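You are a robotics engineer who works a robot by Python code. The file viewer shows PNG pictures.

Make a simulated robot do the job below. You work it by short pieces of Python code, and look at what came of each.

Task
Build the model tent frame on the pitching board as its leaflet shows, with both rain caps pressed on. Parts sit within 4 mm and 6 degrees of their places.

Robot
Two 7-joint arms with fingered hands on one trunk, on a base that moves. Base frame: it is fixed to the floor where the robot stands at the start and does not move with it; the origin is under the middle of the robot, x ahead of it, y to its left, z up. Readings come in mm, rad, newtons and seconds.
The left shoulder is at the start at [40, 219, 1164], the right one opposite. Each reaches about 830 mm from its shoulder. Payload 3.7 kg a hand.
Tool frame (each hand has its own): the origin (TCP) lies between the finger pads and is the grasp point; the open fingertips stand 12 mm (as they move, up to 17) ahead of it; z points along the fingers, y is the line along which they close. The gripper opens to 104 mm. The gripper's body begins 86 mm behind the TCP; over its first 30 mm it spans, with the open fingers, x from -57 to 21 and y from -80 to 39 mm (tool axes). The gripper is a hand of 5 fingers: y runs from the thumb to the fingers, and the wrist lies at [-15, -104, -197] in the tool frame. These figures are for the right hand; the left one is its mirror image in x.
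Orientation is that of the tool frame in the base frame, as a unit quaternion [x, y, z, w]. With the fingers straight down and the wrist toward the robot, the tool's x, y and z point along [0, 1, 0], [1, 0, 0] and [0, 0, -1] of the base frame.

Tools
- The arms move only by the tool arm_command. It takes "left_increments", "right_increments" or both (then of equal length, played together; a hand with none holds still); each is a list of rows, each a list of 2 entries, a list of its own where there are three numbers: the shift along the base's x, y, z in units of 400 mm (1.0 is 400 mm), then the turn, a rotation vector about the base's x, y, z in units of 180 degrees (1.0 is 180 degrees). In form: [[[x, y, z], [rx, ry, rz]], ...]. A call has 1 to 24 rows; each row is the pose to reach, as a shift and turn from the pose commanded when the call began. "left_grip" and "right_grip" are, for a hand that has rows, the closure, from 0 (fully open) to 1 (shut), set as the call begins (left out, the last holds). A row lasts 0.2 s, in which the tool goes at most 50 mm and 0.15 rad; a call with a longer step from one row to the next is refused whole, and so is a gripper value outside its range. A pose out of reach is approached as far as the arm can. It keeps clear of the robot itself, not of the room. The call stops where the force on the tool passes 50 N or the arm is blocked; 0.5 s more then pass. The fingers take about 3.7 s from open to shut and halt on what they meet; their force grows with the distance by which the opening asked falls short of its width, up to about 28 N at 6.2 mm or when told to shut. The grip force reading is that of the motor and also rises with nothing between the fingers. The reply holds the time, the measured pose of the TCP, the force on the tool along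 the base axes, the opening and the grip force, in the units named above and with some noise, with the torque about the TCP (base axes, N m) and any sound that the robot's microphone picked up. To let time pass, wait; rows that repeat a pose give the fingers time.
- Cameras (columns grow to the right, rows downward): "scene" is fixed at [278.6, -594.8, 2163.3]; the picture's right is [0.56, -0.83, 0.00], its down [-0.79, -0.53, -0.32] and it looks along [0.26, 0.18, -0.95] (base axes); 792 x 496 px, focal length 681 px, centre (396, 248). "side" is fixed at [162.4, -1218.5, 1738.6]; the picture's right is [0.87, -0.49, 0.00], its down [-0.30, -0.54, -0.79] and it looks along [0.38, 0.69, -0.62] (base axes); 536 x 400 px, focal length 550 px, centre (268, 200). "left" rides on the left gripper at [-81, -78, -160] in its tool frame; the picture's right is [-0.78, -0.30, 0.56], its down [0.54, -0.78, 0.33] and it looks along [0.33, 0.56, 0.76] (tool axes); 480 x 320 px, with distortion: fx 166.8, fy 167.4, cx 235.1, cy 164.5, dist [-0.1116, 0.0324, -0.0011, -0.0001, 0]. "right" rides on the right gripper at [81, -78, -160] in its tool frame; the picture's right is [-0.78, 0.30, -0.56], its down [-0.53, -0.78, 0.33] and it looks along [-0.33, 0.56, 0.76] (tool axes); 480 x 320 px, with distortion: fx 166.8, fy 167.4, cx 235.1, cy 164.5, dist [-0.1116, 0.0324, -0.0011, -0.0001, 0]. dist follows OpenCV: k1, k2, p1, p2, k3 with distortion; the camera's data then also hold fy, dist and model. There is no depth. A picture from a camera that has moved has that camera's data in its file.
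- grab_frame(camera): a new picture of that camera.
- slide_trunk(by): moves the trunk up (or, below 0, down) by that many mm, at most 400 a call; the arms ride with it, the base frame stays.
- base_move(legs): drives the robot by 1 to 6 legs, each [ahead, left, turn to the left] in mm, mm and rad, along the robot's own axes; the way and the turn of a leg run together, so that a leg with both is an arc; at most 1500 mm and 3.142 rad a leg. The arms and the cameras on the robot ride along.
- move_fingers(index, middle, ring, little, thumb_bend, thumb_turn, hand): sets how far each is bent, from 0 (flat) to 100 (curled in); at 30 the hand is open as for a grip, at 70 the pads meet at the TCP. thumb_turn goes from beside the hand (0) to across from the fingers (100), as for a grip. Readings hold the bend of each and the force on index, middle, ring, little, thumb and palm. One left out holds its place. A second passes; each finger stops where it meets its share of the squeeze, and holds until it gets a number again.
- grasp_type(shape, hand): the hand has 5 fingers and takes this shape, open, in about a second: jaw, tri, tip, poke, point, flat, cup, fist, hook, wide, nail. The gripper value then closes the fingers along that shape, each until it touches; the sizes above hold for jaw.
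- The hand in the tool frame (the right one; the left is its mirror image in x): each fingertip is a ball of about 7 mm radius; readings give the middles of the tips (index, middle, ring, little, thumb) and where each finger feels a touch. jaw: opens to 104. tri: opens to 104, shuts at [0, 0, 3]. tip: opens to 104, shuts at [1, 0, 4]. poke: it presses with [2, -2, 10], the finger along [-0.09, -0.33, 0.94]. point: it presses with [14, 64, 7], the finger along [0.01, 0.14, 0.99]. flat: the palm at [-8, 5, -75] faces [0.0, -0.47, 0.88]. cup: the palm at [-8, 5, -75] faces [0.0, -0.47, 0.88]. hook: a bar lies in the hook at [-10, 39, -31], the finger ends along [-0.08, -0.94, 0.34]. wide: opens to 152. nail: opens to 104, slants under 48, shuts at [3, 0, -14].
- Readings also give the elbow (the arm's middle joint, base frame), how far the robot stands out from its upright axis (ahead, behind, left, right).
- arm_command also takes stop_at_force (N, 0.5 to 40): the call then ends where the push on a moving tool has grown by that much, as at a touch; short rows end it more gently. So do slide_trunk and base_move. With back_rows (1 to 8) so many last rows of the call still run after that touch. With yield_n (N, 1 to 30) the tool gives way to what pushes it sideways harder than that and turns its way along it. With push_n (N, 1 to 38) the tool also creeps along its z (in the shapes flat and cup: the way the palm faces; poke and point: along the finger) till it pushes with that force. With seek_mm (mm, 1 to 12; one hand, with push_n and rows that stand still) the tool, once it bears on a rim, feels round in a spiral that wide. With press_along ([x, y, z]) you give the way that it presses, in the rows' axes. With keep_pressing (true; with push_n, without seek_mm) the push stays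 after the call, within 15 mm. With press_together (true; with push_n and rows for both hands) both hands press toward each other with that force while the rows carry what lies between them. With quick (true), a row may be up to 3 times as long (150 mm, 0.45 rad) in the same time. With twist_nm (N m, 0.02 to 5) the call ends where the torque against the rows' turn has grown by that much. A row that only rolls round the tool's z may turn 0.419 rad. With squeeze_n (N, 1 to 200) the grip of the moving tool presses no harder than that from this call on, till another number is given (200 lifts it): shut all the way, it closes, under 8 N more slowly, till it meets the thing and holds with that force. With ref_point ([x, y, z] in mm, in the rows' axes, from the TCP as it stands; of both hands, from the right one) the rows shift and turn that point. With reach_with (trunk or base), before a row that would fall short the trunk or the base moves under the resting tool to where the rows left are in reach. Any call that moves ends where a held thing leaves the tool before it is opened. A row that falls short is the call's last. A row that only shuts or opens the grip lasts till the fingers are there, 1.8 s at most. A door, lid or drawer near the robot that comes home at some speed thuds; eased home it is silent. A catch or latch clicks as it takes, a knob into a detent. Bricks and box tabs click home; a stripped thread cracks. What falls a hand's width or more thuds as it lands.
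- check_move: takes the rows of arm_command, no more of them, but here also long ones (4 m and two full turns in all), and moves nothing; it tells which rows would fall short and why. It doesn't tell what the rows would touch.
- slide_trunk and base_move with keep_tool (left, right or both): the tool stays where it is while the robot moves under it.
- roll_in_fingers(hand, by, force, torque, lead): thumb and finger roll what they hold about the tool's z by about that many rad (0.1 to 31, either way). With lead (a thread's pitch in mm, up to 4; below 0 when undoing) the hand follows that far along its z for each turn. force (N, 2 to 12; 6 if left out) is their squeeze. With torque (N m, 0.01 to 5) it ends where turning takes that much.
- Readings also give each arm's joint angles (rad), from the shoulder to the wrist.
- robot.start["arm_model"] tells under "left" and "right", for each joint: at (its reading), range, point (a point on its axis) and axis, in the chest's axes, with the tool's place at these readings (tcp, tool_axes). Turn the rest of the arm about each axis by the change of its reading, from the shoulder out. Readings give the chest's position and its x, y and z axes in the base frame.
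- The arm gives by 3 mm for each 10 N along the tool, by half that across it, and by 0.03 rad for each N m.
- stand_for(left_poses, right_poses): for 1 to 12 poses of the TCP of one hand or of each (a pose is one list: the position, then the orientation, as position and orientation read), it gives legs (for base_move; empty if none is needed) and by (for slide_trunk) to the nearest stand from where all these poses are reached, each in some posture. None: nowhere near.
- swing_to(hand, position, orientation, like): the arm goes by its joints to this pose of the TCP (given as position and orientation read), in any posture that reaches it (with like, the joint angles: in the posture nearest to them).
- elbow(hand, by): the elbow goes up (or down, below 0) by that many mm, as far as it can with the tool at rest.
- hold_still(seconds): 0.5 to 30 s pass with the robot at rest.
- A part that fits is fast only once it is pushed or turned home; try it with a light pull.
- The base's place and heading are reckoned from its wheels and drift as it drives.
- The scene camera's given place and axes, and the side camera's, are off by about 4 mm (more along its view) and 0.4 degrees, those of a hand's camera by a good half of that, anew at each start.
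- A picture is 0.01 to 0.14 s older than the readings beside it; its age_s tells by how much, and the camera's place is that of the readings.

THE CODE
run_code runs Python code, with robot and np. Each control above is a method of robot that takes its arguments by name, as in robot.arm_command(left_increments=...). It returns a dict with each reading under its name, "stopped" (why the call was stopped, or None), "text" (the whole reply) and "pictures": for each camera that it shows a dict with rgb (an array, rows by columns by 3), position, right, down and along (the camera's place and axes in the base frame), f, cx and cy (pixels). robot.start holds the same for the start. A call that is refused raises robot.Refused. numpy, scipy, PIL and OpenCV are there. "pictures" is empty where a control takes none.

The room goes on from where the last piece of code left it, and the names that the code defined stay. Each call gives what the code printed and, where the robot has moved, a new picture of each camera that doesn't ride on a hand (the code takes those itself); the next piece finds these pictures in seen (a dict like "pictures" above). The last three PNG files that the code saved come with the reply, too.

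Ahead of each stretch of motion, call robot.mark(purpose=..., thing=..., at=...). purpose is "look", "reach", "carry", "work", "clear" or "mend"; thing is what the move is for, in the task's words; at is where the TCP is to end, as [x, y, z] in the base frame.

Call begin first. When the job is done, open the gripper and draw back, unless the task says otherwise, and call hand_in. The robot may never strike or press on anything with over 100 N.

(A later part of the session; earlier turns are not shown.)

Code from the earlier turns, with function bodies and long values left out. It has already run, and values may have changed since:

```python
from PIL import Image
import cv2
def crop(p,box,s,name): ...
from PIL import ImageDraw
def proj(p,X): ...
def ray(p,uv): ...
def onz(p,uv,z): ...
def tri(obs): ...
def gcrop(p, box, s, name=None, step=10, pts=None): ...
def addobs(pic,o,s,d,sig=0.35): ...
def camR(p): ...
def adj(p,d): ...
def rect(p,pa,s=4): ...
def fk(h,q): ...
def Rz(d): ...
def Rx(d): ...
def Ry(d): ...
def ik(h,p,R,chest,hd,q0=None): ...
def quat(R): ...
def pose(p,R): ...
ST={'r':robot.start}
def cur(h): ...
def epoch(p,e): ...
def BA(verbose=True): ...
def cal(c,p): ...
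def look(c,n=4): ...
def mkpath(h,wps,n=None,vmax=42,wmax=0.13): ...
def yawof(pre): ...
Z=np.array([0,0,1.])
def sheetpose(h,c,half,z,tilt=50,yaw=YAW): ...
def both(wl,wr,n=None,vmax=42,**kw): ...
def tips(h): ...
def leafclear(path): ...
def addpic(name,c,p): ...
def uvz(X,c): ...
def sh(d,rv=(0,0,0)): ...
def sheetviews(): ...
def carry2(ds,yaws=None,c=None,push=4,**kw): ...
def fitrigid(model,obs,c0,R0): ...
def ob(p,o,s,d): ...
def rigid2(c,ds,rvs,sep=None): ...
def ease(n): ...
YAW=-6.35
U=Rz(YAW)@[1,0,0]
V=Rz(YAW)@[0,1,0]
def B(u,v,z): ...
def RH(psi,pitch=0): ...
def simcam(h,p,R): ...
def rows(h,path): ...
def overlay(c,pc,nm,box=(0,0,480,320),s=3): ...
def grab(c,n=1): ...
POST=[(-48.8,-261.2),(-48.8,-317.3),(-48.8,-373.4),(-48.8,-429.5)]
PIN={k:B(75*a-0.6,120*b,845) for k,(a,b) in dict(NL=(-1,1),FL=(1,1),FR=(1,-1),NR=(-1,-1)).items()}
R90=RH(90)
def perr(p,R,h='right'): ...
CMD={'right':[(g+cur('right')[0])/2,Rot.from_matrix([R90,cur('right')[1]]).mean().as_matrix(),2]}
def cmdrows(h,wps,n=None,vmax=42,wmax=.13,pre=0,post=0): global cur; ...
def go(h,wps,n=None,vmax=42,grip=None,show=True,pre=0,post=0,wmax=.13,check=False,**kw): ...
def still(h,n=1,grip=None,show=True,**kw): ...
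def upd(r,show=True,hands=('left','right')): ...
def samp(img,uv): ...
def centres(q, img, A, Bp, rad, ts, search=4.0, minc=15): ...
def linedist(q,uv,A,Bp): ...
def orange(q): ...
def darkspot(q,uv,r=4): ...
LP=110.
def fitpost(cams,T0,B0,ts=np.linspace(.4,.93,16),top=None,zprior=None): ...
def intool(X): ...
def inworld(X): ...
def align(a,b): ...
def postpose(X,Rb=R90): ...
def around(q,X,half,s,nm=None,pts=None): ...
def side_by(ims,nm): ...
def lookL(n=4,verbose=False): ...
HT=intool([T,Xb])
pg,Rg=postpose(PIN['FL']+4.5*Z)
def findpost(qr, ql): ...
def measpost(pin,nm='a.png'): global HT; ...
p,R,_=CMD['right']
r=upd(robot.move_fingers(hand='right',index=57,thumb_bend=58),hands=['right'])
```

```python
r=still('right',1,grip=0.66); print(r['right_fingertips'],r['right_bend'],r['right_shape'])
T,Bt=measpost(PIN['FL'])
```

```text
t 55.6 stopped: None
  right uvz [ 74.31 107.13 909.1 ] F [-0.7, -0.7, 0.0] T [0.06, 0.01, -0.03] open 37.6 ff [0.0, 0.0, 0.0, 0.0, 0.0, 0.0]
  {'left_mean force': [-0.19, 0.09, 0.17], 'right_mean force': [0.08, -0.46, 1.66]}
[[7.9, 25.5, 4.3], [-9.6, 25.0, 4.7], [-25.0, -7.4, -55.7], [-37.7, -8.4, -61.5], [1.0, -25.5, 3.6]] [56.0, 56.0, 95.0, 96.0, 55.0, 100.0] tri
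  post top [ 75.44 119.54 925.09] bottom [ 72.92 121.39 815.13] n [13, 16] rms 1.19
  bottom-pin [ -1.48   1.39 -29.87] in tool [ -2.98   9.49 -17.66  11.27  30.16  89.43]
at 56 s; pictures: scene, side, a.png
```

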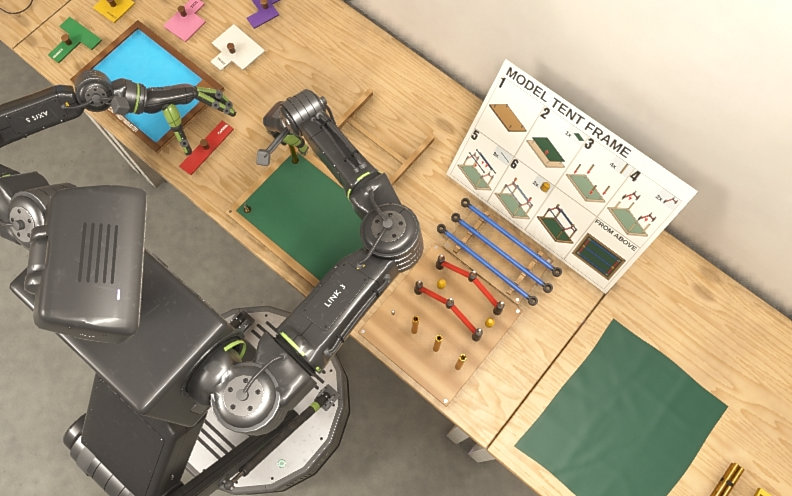

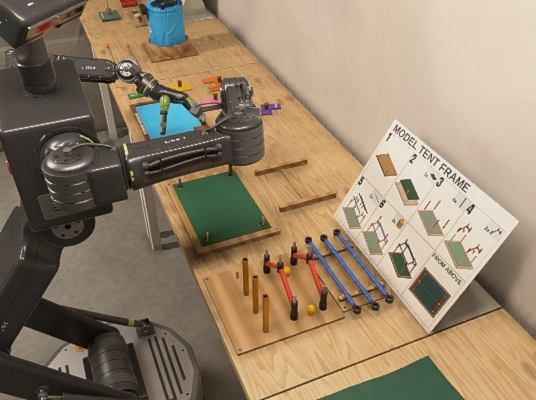

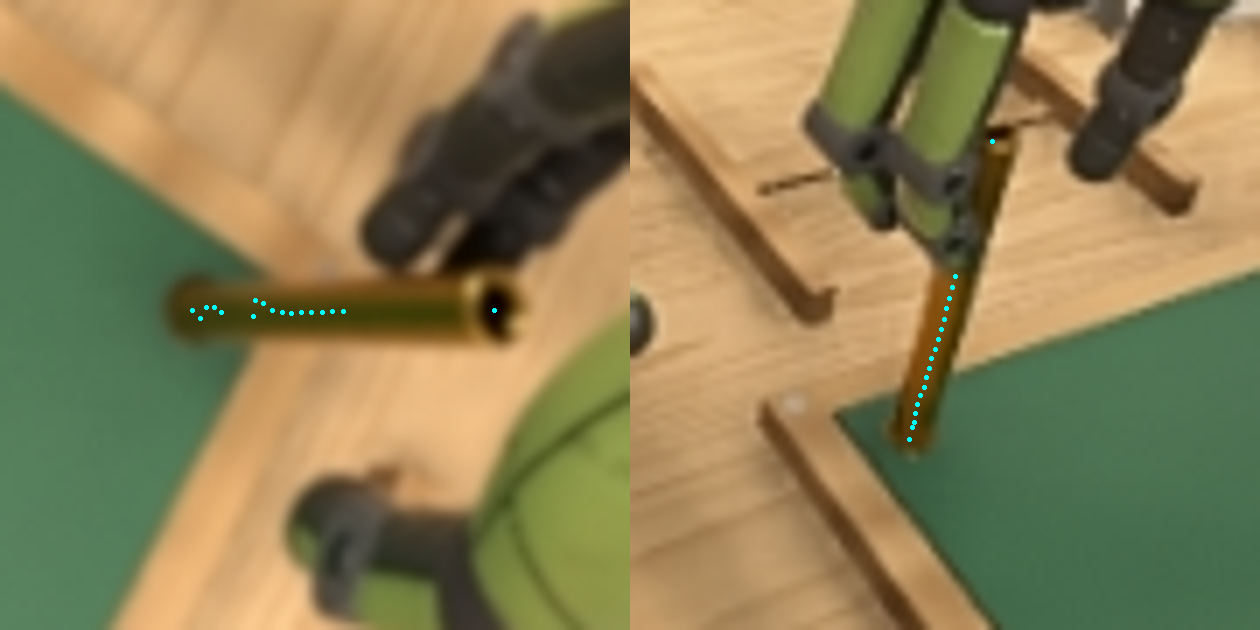

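```python
def pickpost(i,name,pin,first):
    global HT
    g=B(*POST[i],905)-R90@[-0.3,1.5,0]
    robot.mark(purpose='reach',thing=name+' post of the tent frame',at=g.tolist())
    r=go('right',first+[(g+60*Z+25*V,R90),(g+28*Z,R90)],grip=0.74,check=True)
    r=go('right',[(g,R90)],n=3)
    r=still('right',1,grip=0.945,squeeze_n=6); print(r['right_fingertips'],r['right_finger_force'])
    HT=intool([B(*POST[i],917.6),B(*POST[i],807.6)])
    q=look('right'); around(q,inworld(HT),45,7,'a.png',proj(q,inworld(HT)))
    return r
p,R,_=CMD['right']
r=pickpost(1,'second','NL',[(p+5*V+20*Z,R),(p+5*V+50*Z,R),(p-60*V-20*U+75*Z,R90)])
```

```text
t 59.4 stopped: None
  right uvz [ -48.33 -318.85  933.4 ] F [-0.3, 0.1, 0.0] T [0.04, 0.0, 0.01] open 26.6 ff [0.0, 0.1, 0.0, 0.1, 0.0, 0.1]
  err uvz [ 0.77 -0.05  0.4 ] rot mrad [2.   0.11 2.83]
t 60.3 stopped: None
  right uvz [ -50.24 -318.86  905.3 ] F [-0.2, -0.2, -0.8] T [0.01, 0.0, -0.05] open 26.6 ff [0.1, 0.0, 0.1, 0.1, 0.1, 0.0]
  err uvz [-1.14 -0.06  0.3 ] rot mrad [2.   0.11 0.72]
t 61.8 stopped: None
  right uvz [ -49.94 -318.83  905.1 ] F [-0.3, 0.4, 0.6] T [0.04, 0.01, -0.02] open 8.2 ff [1.7, 2.1, 0.0, 0.0, 3.0, 0.0]
  {'left_mean force': [-0.08, -0.06, 0.11], 'right_mean force': [-0.2, -0.04, 0.19], 'right_touch': [[2.5, 4.2, 3.5], [-5.1, 7.5, 2.4], None, None, [-2.6, -4.0, 3.1]]}
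[[7.4, 7.7, 4.9], [-7.8, 11.5, 2.9], [-25.7, -7.6, -60.9], [-36.8, -7.1, -67.1], [0.0, -10.3, 3.1]] 5.6
at 62 s; pictures: scene, side, a.png
```

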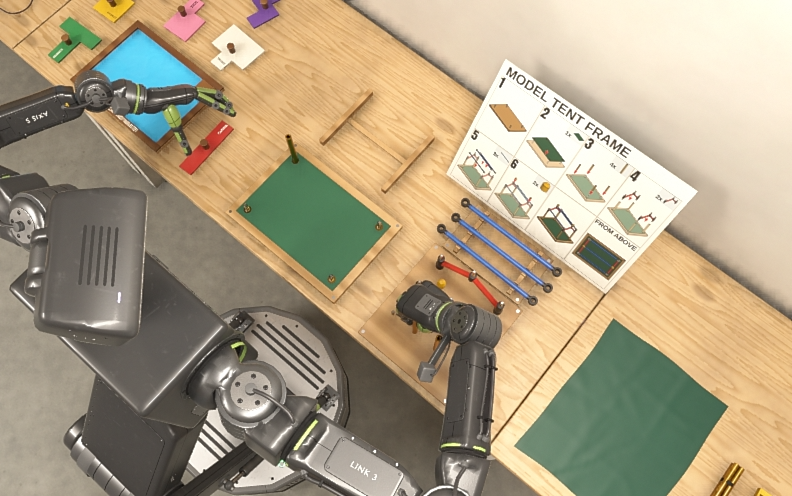

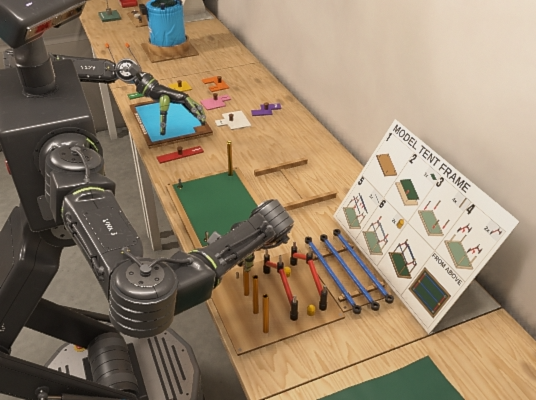

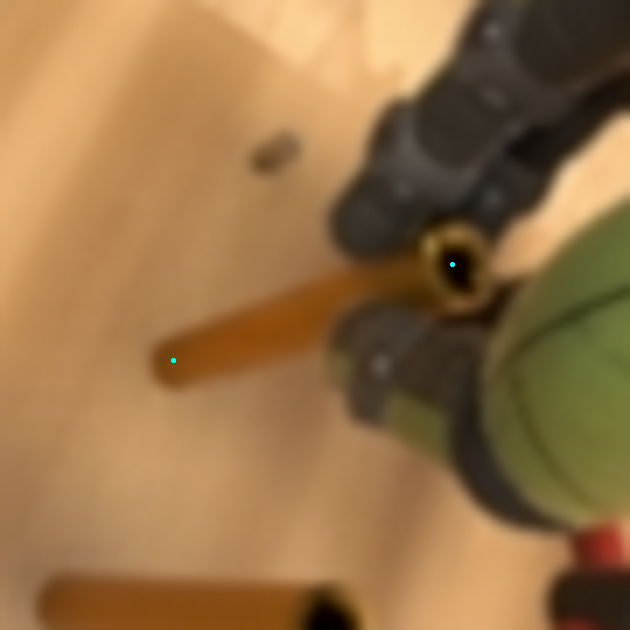

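```python
def carrypost(name,pin):
    p,R,_=CMD['right']; pg,Rg=postpose(PIN[pin]+7*Z)
    robot.mark(purpose='carry',thing=name+' post of the tent frame',at=(pg-34*Z).tolist())
    dirn=(pg-p)*[1,1,0]; dirn/=np.linalg.norm(dirn)
    r=go('right',[(p+28*Z,R)],n=4,show=False)
    r=go('right',[(p+62*Z+45*V,R),(pg+18*Z-35*dirn,Rg),(pg,Rg)],check=True); print(r['right_fingertips'])
    return measpost(PIN[pin])
T,Bt=carrypost('second','NL')
```

```text
t 66.5 stopped: None
  right uvz [-75.15 118.36 949.9 ] F [-0.4, -0.4, -0.1] T [-0.01, -0.01, 0.01] open 7.5 ff [2.0, 2.5, 0.0, 0.0, 4.1, 0.0]
  {'right_touch': [[4.6, 5.3, 3.0], [-5.1, 7.2, 2.9], None, None, [-0.5, -3.7, 2.8]]}
  err uvz [ 1.59 -0.11  0.4 ] rot mrad [0.   0.   0.72]
[[7.4, 7.7, 4.9], [-9.1, 11.6, 3.0], [-24.5, -4.4, -65.1], [-37.5, -6.0, -69.7], [0.0, -10.3, 2.6]]
  post top [-73.9  119.96 962.57] bottom [-73.55 116.66 852.62] n [16, 16] rms 0.55
  bottom-pin [ 2.05 -3.34  7.62] in tool [ -1.26   1.63 -12.67  -1.61  -1.9   97.27]
at 67 s; pictures: scene, side, a.png
```

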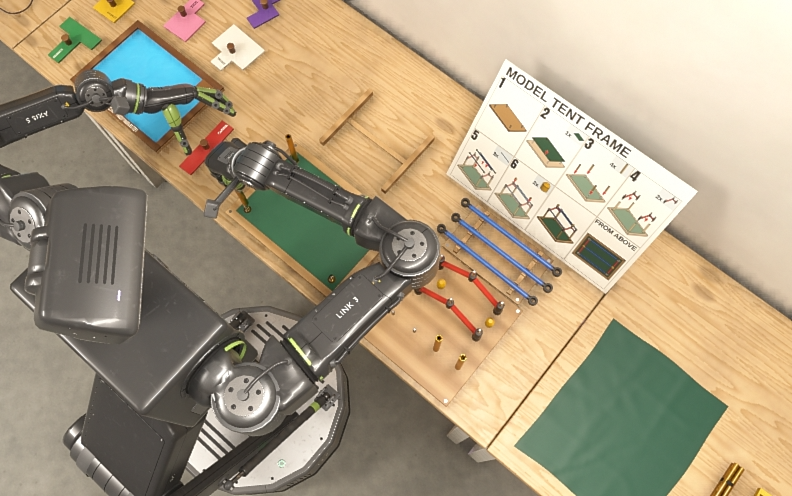

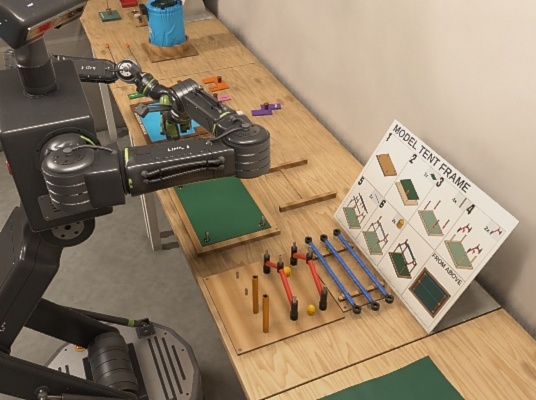

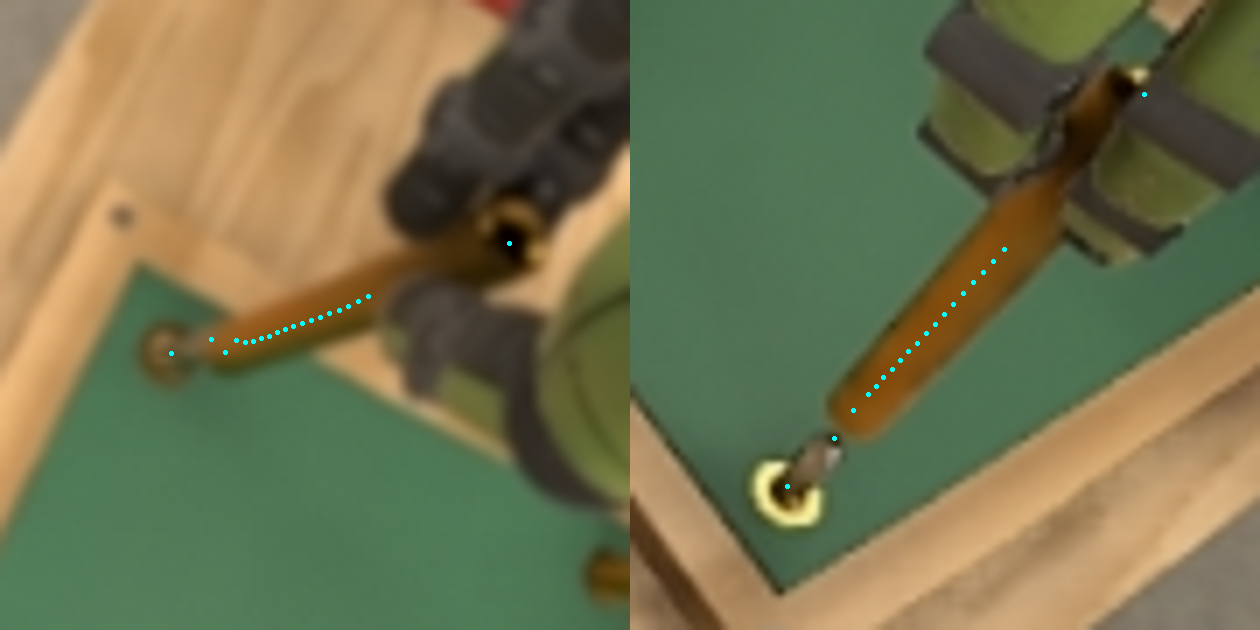

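```python
def setpost(pin,off=np.zeros(3)):
    pg,Rg=postpose(PIN[pin]+off)
    # half of the present tracking error is taken to last
    e=0.4*(cur('right')[0]-CMD['right'][0])*[1,1,0]; pg=pg-e
    r=go('right',[(pg+3*Z,Rg),(pg-2*Z,Rg),(pg-31*Z,Rg)],n=11,stop_at_force=9); print(r['right_fingertips'])
    return measpost(PIN[pin])
T,Bt=setpost('NL',-0.5*U)
```

```text
t 69.1 stopped: None
  right uvz [-77.07 120.26 912.4 ] F [-0.9, -0.3, 5.2] T [-0.03, 0.0, 0.01] open 8.2 ff [2.2, 3.5, 0.0, 0.1, 5.0, 0.1]
  {'right_touch': [[3.5, 5.0, 2.6], [-4.8, 7.6, 3.7], None, None, [-1.0, -3.7, 2.0]]}
  err uvz [0.83 1.45 1.11] rot mrad [5.69 2.86 0.76]
[[8.1, 7.3, 3.1], [-9.1, 11.6, 3.0], [-24.5, -4.4, -65.1], [-37.5, -6.0, -69.7], [0.0, -10.3, 2.6]]
  post top [-74.89 121.98 926.53] bottom [-76.28 120.15 816.55] n [15, 16] rms 0.85
  bottom-pin [ -0.68   0.15 -28.45] in tool [ -2.1    2.25 -14.07  -1.38  -3.73  95.77]
at 69 s; pictures: scene, side, a.png
```

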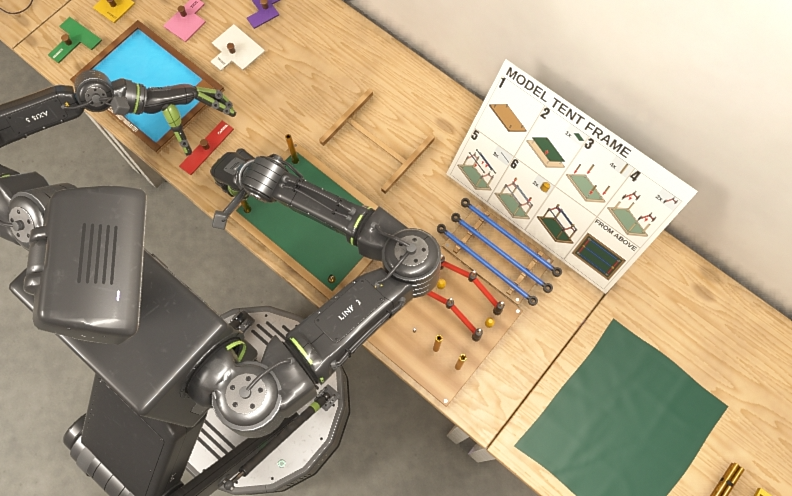

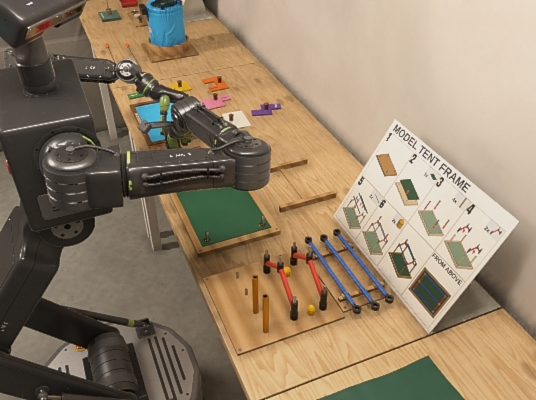

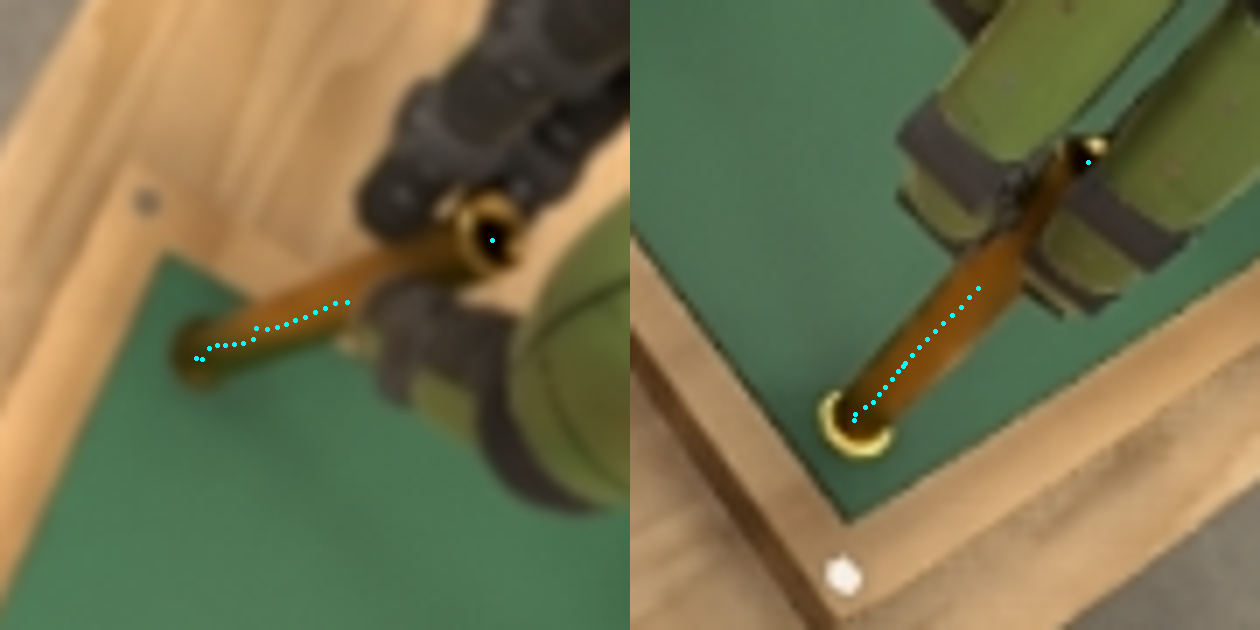

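```python
def release(name,grip=0.72):
    p,R,_=CMD['right']; robot.mark(purpose='clear',thing=name,at=(p+50*Z).tolist())
    return still('right',1,grip=grip)
def carrypost(name,pin):
    p,R,_=CMD['right']; pg,Rg=postpose(PIN[pin]+7*Z)
    robot.mark(purpose='carry',thing=name+' post of the tent frame',at=(pg-34*Z).tolist())
    mid=B(-45,-275,972); dirn=(pg-mid)*[1,1,0]; dirn/=np.linalg.norm(dirn)
    r=go('right',[(p+28*Z,R)],n=4,show=False)
    r=go('right',[(p+58*Z+30*V,R),(mid,R),(pg+16*Z-30*dirn,Rg),(pg,Rg)],check=True); print(r['right_fingertips'])
    return measpost(PIN[pin],'b.png')
release('second post of the tent frame')
p,R,_=CMD['right']
r=pickpost(2,'third','FR',[(p+20*Z+1*V,R),(p+48*Z,R),(p-60*V+8*U+70*Z,R90)])
ff=r['right_finger forces']
if min(ff[0],ff[1],ff[4])>0.8: T,Bt=carrypost('third','FR')
```

```text
t 71.5 stopped: None
  right uvz [-77.32 118.83 914.1 ] F [0.5, -0.3, -0.9] T [0.04, 0.01, 0.01] open 28.0 ff [0.1, 0.0, 0.1, 0.0, 0.0, 0.0]
  {'left_mean force': [0.07, -0.02, -0.03], 'right_mean force': [-0.08, -0.14, 0.57]}
t 75.5 stopped: None
  right uvz [ -49.7  -371.63  930.9 ] F [0.2, 0.7, -0.3] T [0.01, -0.02, 0.04] open 25.1 ff [0.0, 0.1, 0.0, 0.0, 0.0, 0.1]
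  err uvz [-0.6   3.27 -2.1 ] rot mrad [ 0.22 -4.   -1.28]
t 76.5 stopped: None
  right uvz [ -47.78 -375.34  905.  ] F [-0.3, 0.0, 0.5] T [0.04, 0.0, -0.02] open 25.1 ff [0.0, 0.0, 0.1, 0.0, 0.1, 0.0]
  err uvz [ 1.32 -0.44  0.  ] rot mrad [ 0.11 -2.   -1.28]
t 77.6 stopped: None
  right uvz [ -47.8  -375.14  905.3 ] F [0.8, -0.4, 0.0] T [-0.02, -0.01, -0.02] open 4.8 ff [0.6, 0.7, 0.1, 0.1, 1.2, 0.0]
  {'left_mean force': [0.15, -0.13, 0.24], 'right_mean force': [-0.17, -0.1, -0.05], 'right_touch': [[4.5, 7.6, 4.7], [-3.6, 6.8, 4.9], None, None, [-0.1, -5.7, 3.2]]}
[[9.1, 10.0, 5.5], [-7.8, 11.7, 4.5], [-25.0, -7.2, -55.1], [-35.9, -8.0, -61.9], [0.0, -12.0, 3.5]] 4.1
at 78 s; pictures: scene, side, a.png
```

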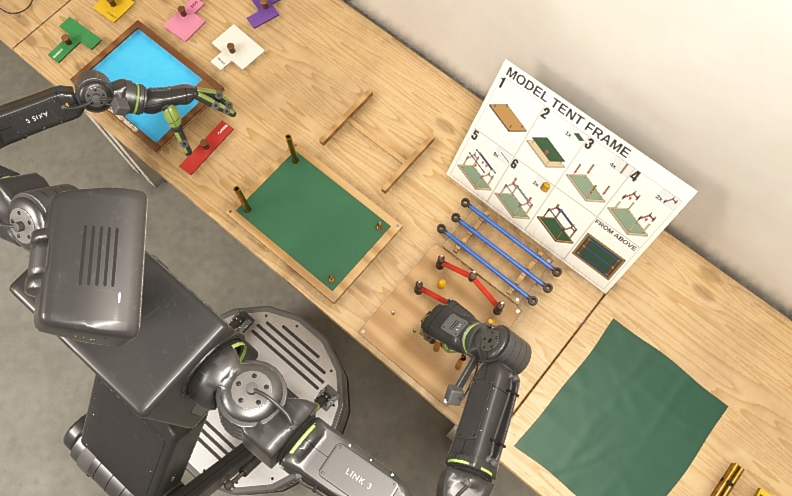

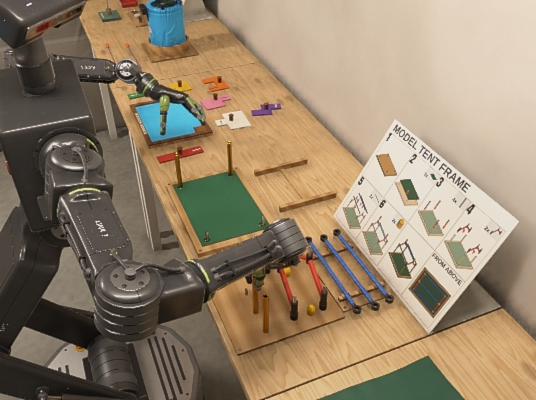

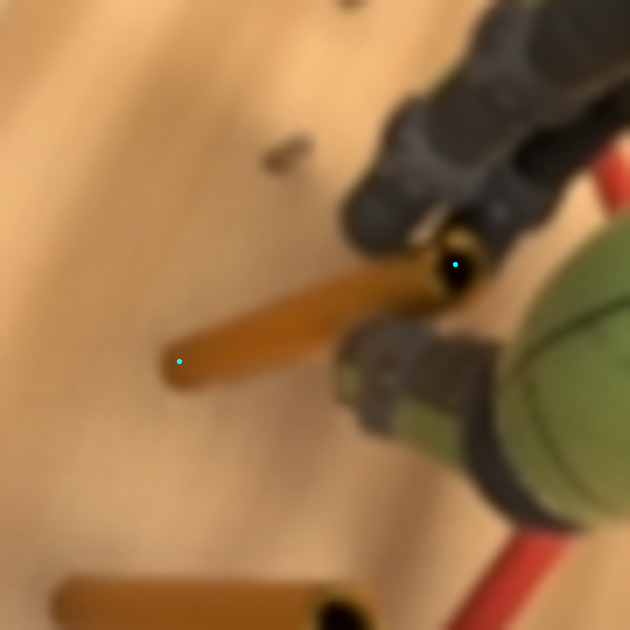

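```python
r=still('right',1,grip=0.98,squeeze_n=6); print(r['right_fingertips'],r['right_finger_force'])
ff=r['right_finger forces']
if min(ff[0],ff[1],ff[4])>0.8: T,Bt=carrypost('third','FR')
```

```text
t 78.3 stopped: None
  right uvz [ -47.9  -375.15  905.3 ] F [-0.1, -0.2, 0.8] T [-0.02, 0.0, 0.01] open 7.0 ff [2.4, 2.2, 0.0, 0.0, 4.2, 0.0]
  {'left_mean force': [0.02, 0.05, -0.03], 'right_mean force': [0.17, 0.09, -0.03], 'right_touch': [[4.2, 5.9, 4.5], [-4.6, 6.2, 4.0], None, None, [0.0, -3.9, 3.5]]}
[[9.5, 9.6, 4.7], [-9.6, 9.2, 3.7], [-23.8, -6.7, -61.0], [-35.7, -6.9, -67.0], [-0.6, -9.7, 3.1]] 6.2
t 82.5 stopped: None
  right uvz [  76.6  -123.23  949.9 ] F [-0.1, -1.0, -0.8] T [0.02, 0.04, 0.01] open 6.5 ff [2.7, 2.4, 0.0, 0.0, 4.3, 0.1]
  {'right_touch': [[4.6, 4.9, 2.8], [-5.3, 5.9, 5.0], None, None, [-0.9, -5.8, 2.6]]}
  err uvz [ 1.2 -1.5  0.2] rot mrad [-0.11  2.    0.72]
[[7.6, 9.3, 3.3], [-9.6, 9.2, 3.7], [-24.7, -4.5, -65.6], [-36.6, -5.0, -69.6], [0.4, -11.4, 3.3]]
  post top [  77.15 -121.96  962.85] bottom [  74.87 -123.83  852.89] n [16, 16] rms 0.78
  bottom-pin [ 0.47 -3.83  7.89] in tool [ -0.58   1.27 -12.95   1.92  -0.61  97.  ]
at 83 s; pictures: scene, side, b.png
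```

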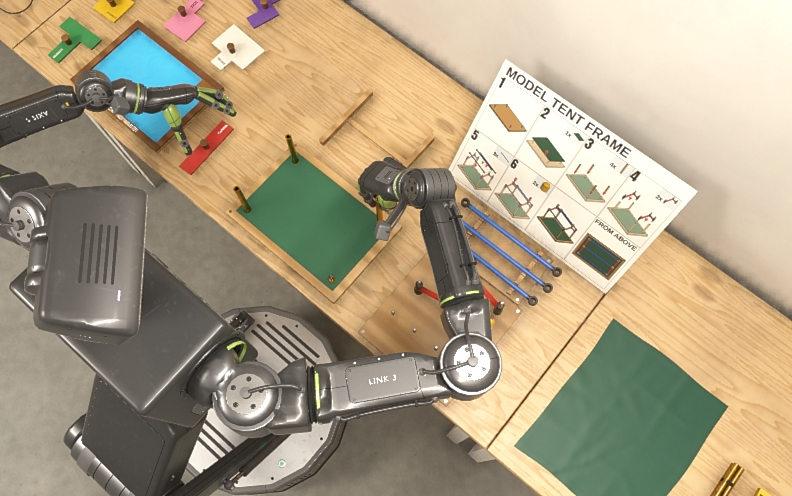

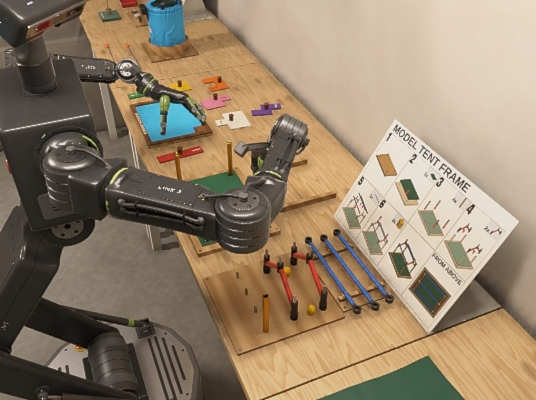

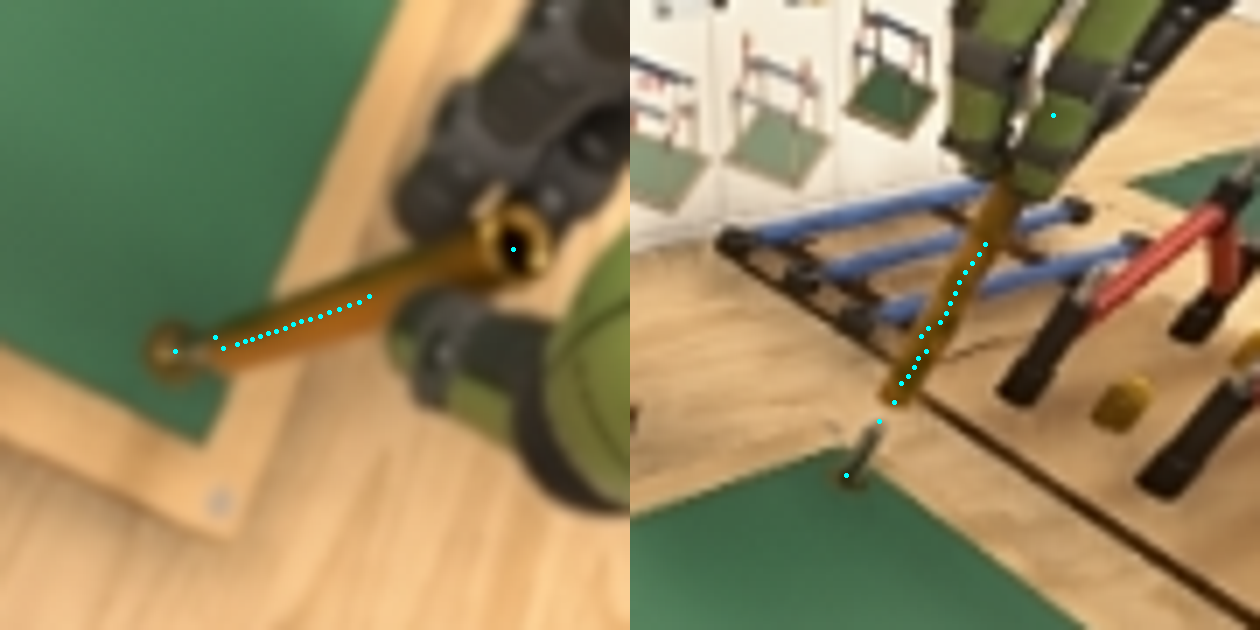

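```python
T,Bt=setpost('FR')
```

```text
t 85.2 stopped: None
  right uvz [  73.52 -119.95  912.5 ] F [-1.0, -0.3, 5.0] T [0.03, 0.01, -0.01] open 6.9 ff [3.1, 3.3, 0.1, 0.0, 5.5, 0.0]
  {'right_touch': [[4.6, 6.8, 3.5], [-5.4, 6.0, 2.8], None, None, [-0.8, -4.3, 2.8]]}
  err uvz [-0.21  0.62  1.48] rot mrad [2.08 1.79 0.76]
[[8.7, 7.8, 4.5], [-9.1, 9.2, 3.0], [-25.2, -5.2, -63.6], [-36.6, -6.0, -69.5], [0.1, -11.3, 2.1]]
  post top [  74.63 -117.98  926.03] bottom [  73.98 -120.73  816.07] n [15, 16] rms 1.02
  bottom-pin [ -0.42  -0.73 -28.93] in tool [ -1.4    2.23 -13.46   1.56  -2.63  96.39]
at 85 s; pictures: scene, side, a.png
```

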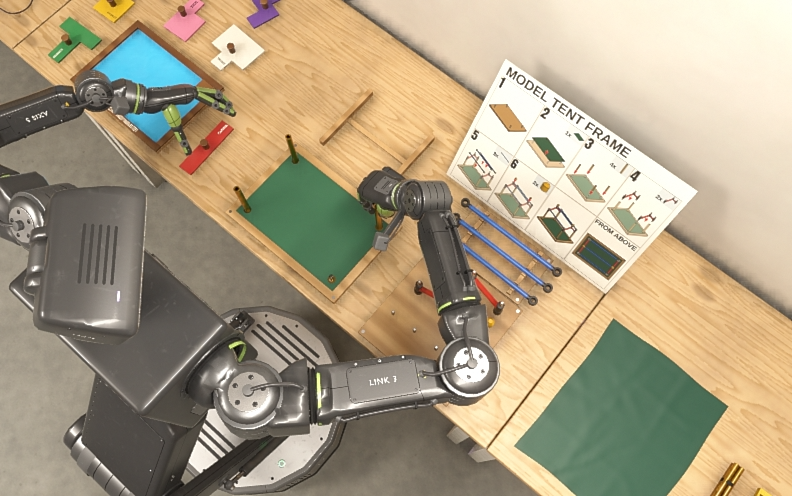

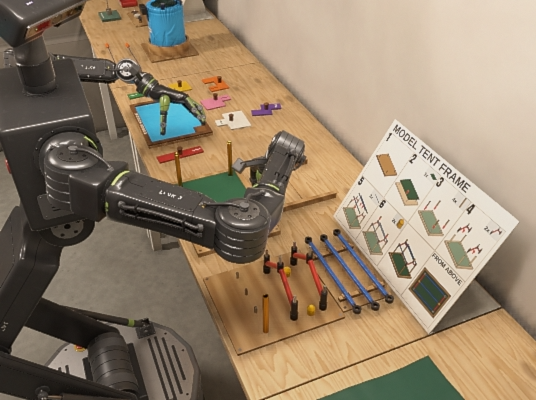

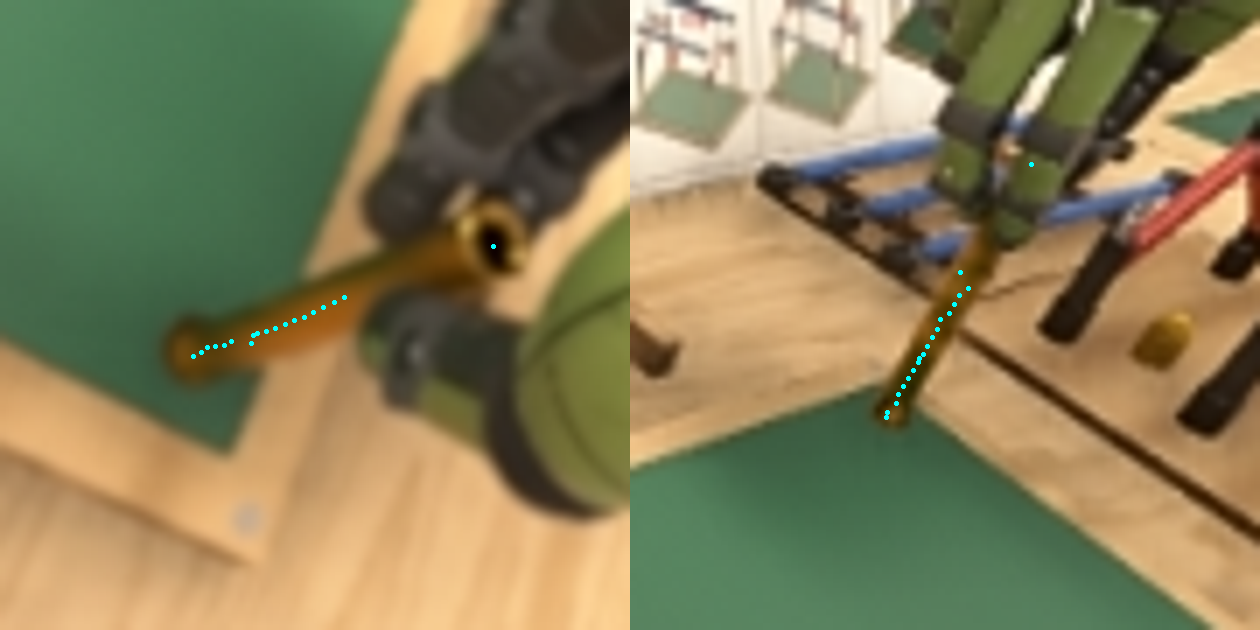

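```python
def pickpost(i,name,pin,first):
    global HT
    g=B(*POST[i],905)-R90@[0.3,1.5,0]
    robot.mark(purpose='reach',thing=name+' post of the tent frame',at=g.tolist())
    r=go('right',first+[(g+60*Z+25*V,R90),(g+28*Z,R90)],grip=0.74,check=True)
    r=go('right',[(g,R90)],n=3)
    r=still('right',1,grip=0.98,squeeze_n=6); print(r['right_fingertips'],r['right_finger_force'])
    HT=intool([B(*POST[i],917.6),B(*POST[i],807.6)])
    q=look('right'); around(q,inworld(HT),45,7,'a.png',proj(q,inworld(HT)))
    return r
release('third post of the tent frame',0.74)
p,R,_=CMD['right']
r=pickpost(3,'fourth','NR',[(p+20*Z+1*V,R),(p+48*Z,R),(p-50*V-25*U+68*Z,R90)])
ff=r['right_finger forces']
if min(ff[0],ff[1],ff[4])>0.8: T,Bt=carrypost('fourth','NR')
```

```text
t 87.1 stopped: None
  right uvz [  73.79 -119.72  912.4 ] F [-0.5, 0.1, -0.1] T [-0.02, 0.02, 0.04] open 28.5 ff [0.0, 0.0, 0.0, 0.0, 0.0, 0.0]
  {'left_mean force': [0.0, 0.0, 0.04], 'right_mean force': [-0.25, -0.16, 0.65]}
t 90.4 stopped: None
  right uvz [ -47.86 -431.59  935.7 ] F [-0.1, -0.6, 0.4] T [-0.03, 0.01, -0.03] open 28.8 ff [0.1, 0.1, 0.0, 0.0, 0.0, 0.1]
  err uvz [ 0.64 -0.59  2.7 ] rot mrad [ 1.89  2.11 -1.28]
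t 91.4 stopped: None
  right uvz [ -48.07 -430.61  905.6 ] F [0.2, -0.1, -0.3] T [-0.04, -0.01, -0.01] open 28.8 ff [0.0, 0.1, 0.1, 0.0, 0.0, 0.1]
  err uvz [0.43 0.39 0.6 ] rot mrad [ 1.89  2.11 -1.28]
t 93.1 stopped: None
  right uvz [ -48.26 -430.73  905.7 ] F [-0.2, 0.4, 0.1] T [0.03, 0.0, 0.02] open 8.3 ff [2.8, 3.1, 0.0, 0.0, 4.7, 0.0]
  {'left_mean force': [-0.22, 0.11, -0.06], 'right_mean force': [0.14, 0.08, 0.25], 'right_touch': [[4.2, 7.3, 2.3], [-4.1, 7.3, 4.2], None, None, [0.2, -3.8, 2.5]]}
[[8.0, 10.0, 3.4], [-8.2, 10.0, 3.5], [-24.9, -7.4, -59.7], [-36.8, -8.3, -65.2], [0.5, -10.3, 1.5]] 5.7
t 96.8 stopped: None
  right uvz [ -75.29 -120.01  950.5 ] F [-0.6, 0.6, -0.7] T [0.04, 0.0, -0.03] open 8.1 ff [2.8, 3.0, 0.0, 0.0, 4.6, 0.1]
  {'right_touch': [[4.1, 7.0, 4.5], [-3.8, 7.8, 3.1], None, None, [0.7, -3.8, 3.5]]}
  err uvz [-0.23  1.22  0.4 ] rot mrad [-2.   -0.11 -1.28]
[[8.3, 10.7, 3.5], [-9.2, 9.6, 3.3], [-25.3, -4.6, -67.0], [-37.1, -5.4, -71.7], [0.1, -9.2, 2.1]]
  post top [ -74.77 -118.26  962.52] bottom [ -77.77 -122.13  852.63] n [8, 15] rms 0.48
  bottom-pin [-2.17 -2.13  7.63] in tool [ -0.49   1.75 -12.02   2.29  -2.11  97.87]
at 97 s; pictures: scene, side, a.png, b.png
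```

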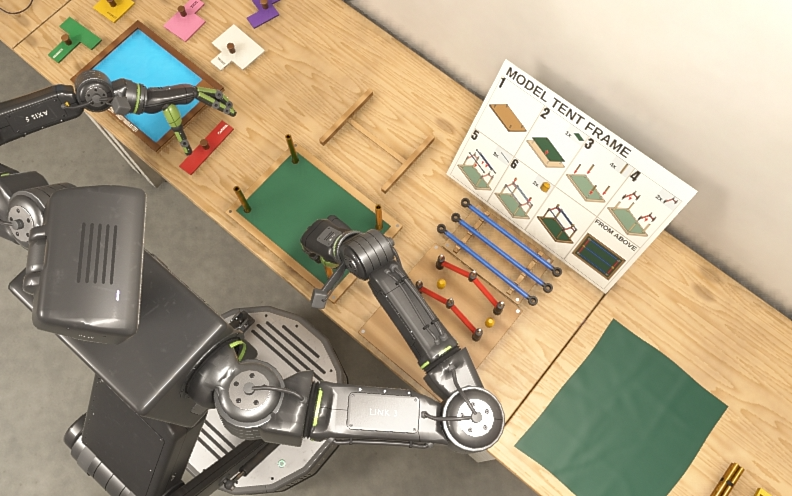

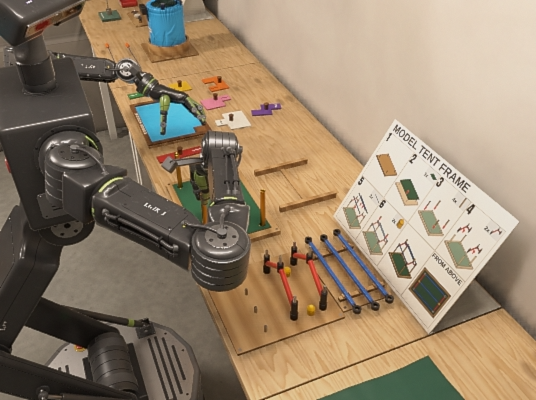

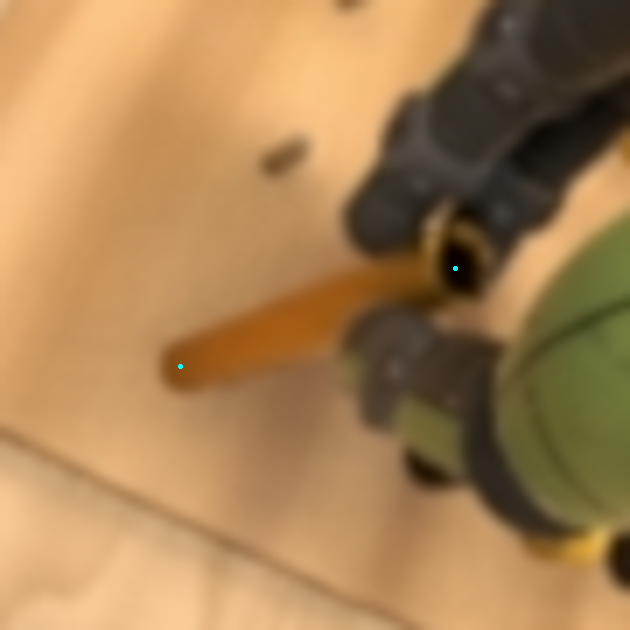

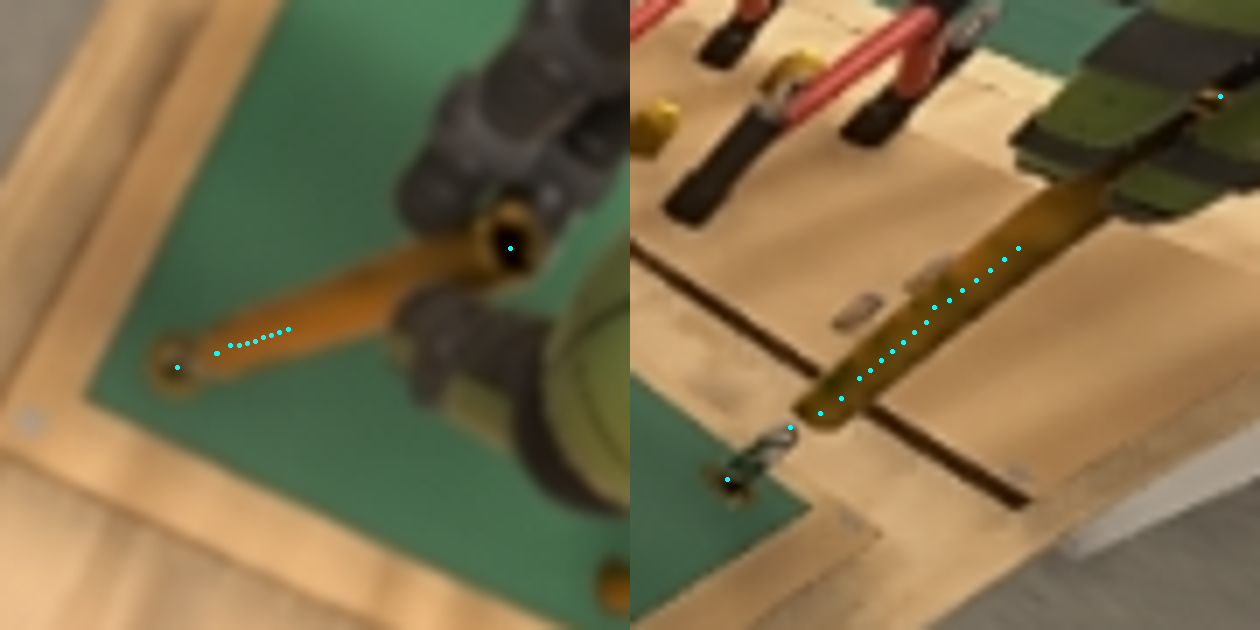

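```python
T,Bt=setpost('NR',-0.6*U)
```

```text
t 99.2 stopped: None
  right uvz [ -76.66 -120.37  913.6 ] F [-0.3, -0.5, 5.8] T [0.01, 0.01, -0.01] open 8.2 ff [2.8, 3.0, 0.1, 0.1, 4.9, 0.0]
  {'right_touch': [[5.5, 6.8, 3.4], [-5.1, 6.2, 1.4], None, None, [0.3, -3.9, 2.9]]}
  err uvz [-0.34  1.35  1.69] rot mrad [-1.55 -0.88 -1.31]
[[9.0, 10.5, 3.1], [-9.8, 10.2, 3.6], [-25.3, -4.6, -67.0], [-37.1, -5.4, -71.7], [1.4, -8.4, 2.8]]
  post top [ -76.13 -117.07  926.73] bottom [ -76.17 -119.34  816.75] n [13, 15] rms 0.67
  bottom-pin [ -0.57   0.66 -28.25] in tool [ -0.87   3.74 -12.99   2.05  -2.22  96.81]
at 99 s; pictures: scene, side, a.png
```

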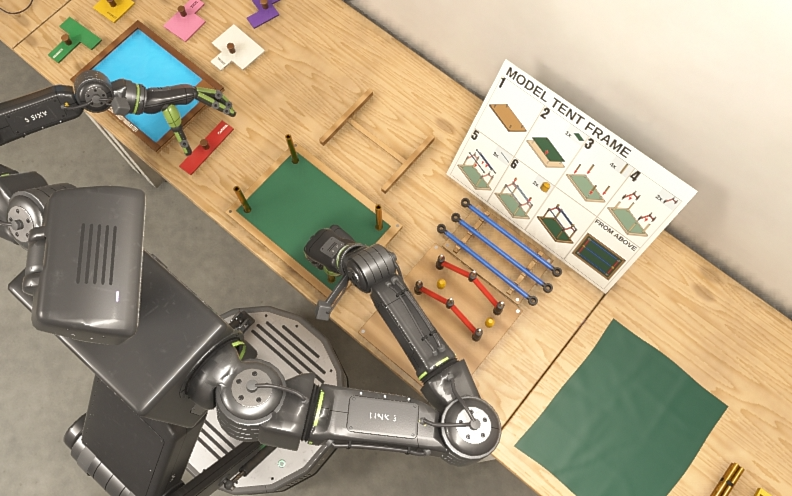

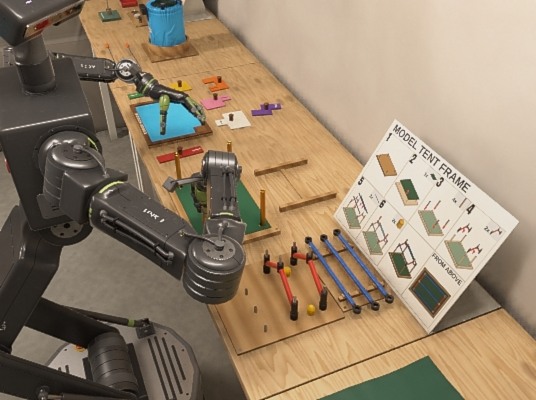

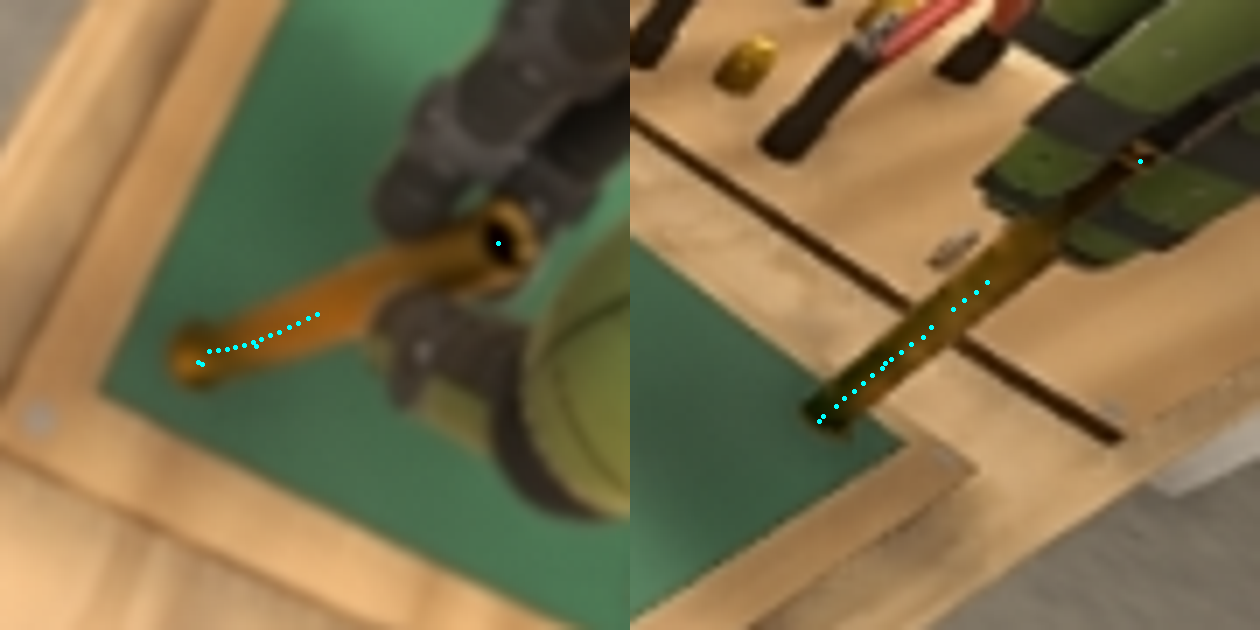

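```python
def ortho(q,o,ex,ey,xr,yr,s=6,tick=10):
    xs=np.arange(xr[0],xr[1],1/s); ys=np.arange(yr[1],yr[0],-1/s); a,b=np.meshgrid(xs,ys); X=o+a[...,None]*ex+b[...,None]*ey
    m=(proj(q,X.reshape(-1,3)).reshape(len(ys),len(xs),2)-.5).astype(np.float32)
    im=Image.fromarray(cv2.remap(q['rgb'],m[...,0],m[...,1],cv2.INTER_CUBIC)); d=ImageDraw.Draw(im)
    if tick:
        for y in range(int(np.ceil(yr[0]/tick))*tick,int(yr[1]),tick):
            d.text((1,(yr[1]-y)*s-5),str(y),fill=(255,0,255))
            for x in range(int(np.ceil(xr[0]/tick))*tick,int(xr[1]),tick):
                px,py=(x-xr[0])*s,(yr[1]-y)*s; d.line([(px-2,py),(px+2,py)],fill=(0,255,255)); d.line([(px,py-2),(px,py+2)],fill=(0,255,255))
        for x in range(int(np.ceil(xr[0]/tick))*tick,int(xr[1]),tick): d.text(((x-xr[0])*s-5,1),str(x),fill=(255,0,255))
    return im
G=[(21.3,-345.6),(91.6,-345.7)]
ortho(ST['pp']['right2'],B(*G[1],0),V,Z,(-95,95),(800,935)).save('a.png')
ortho(ST['pp']['side0'],B(*G[0],0),V,Z,(-95,95),(800,935)).save('b.png')
ims=[]
for pic in ['side0','leftP','rightC']:
    q=ST['pp'][pic]
    for dv in [0,75 if pic!='rightC' else -75]:
        o=B(G[0][0],G[0][1]+dv,0); ex=np.cross(o-q['position'],Z); ex/=np.linalg.norm(ex); ims.append(ortho(q,o,ex,Z,(-18,18),(795,935)))
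side_by(ims,'c.png')
```

```text
at 99 s; pictures: a.png, b.png, c.png
```

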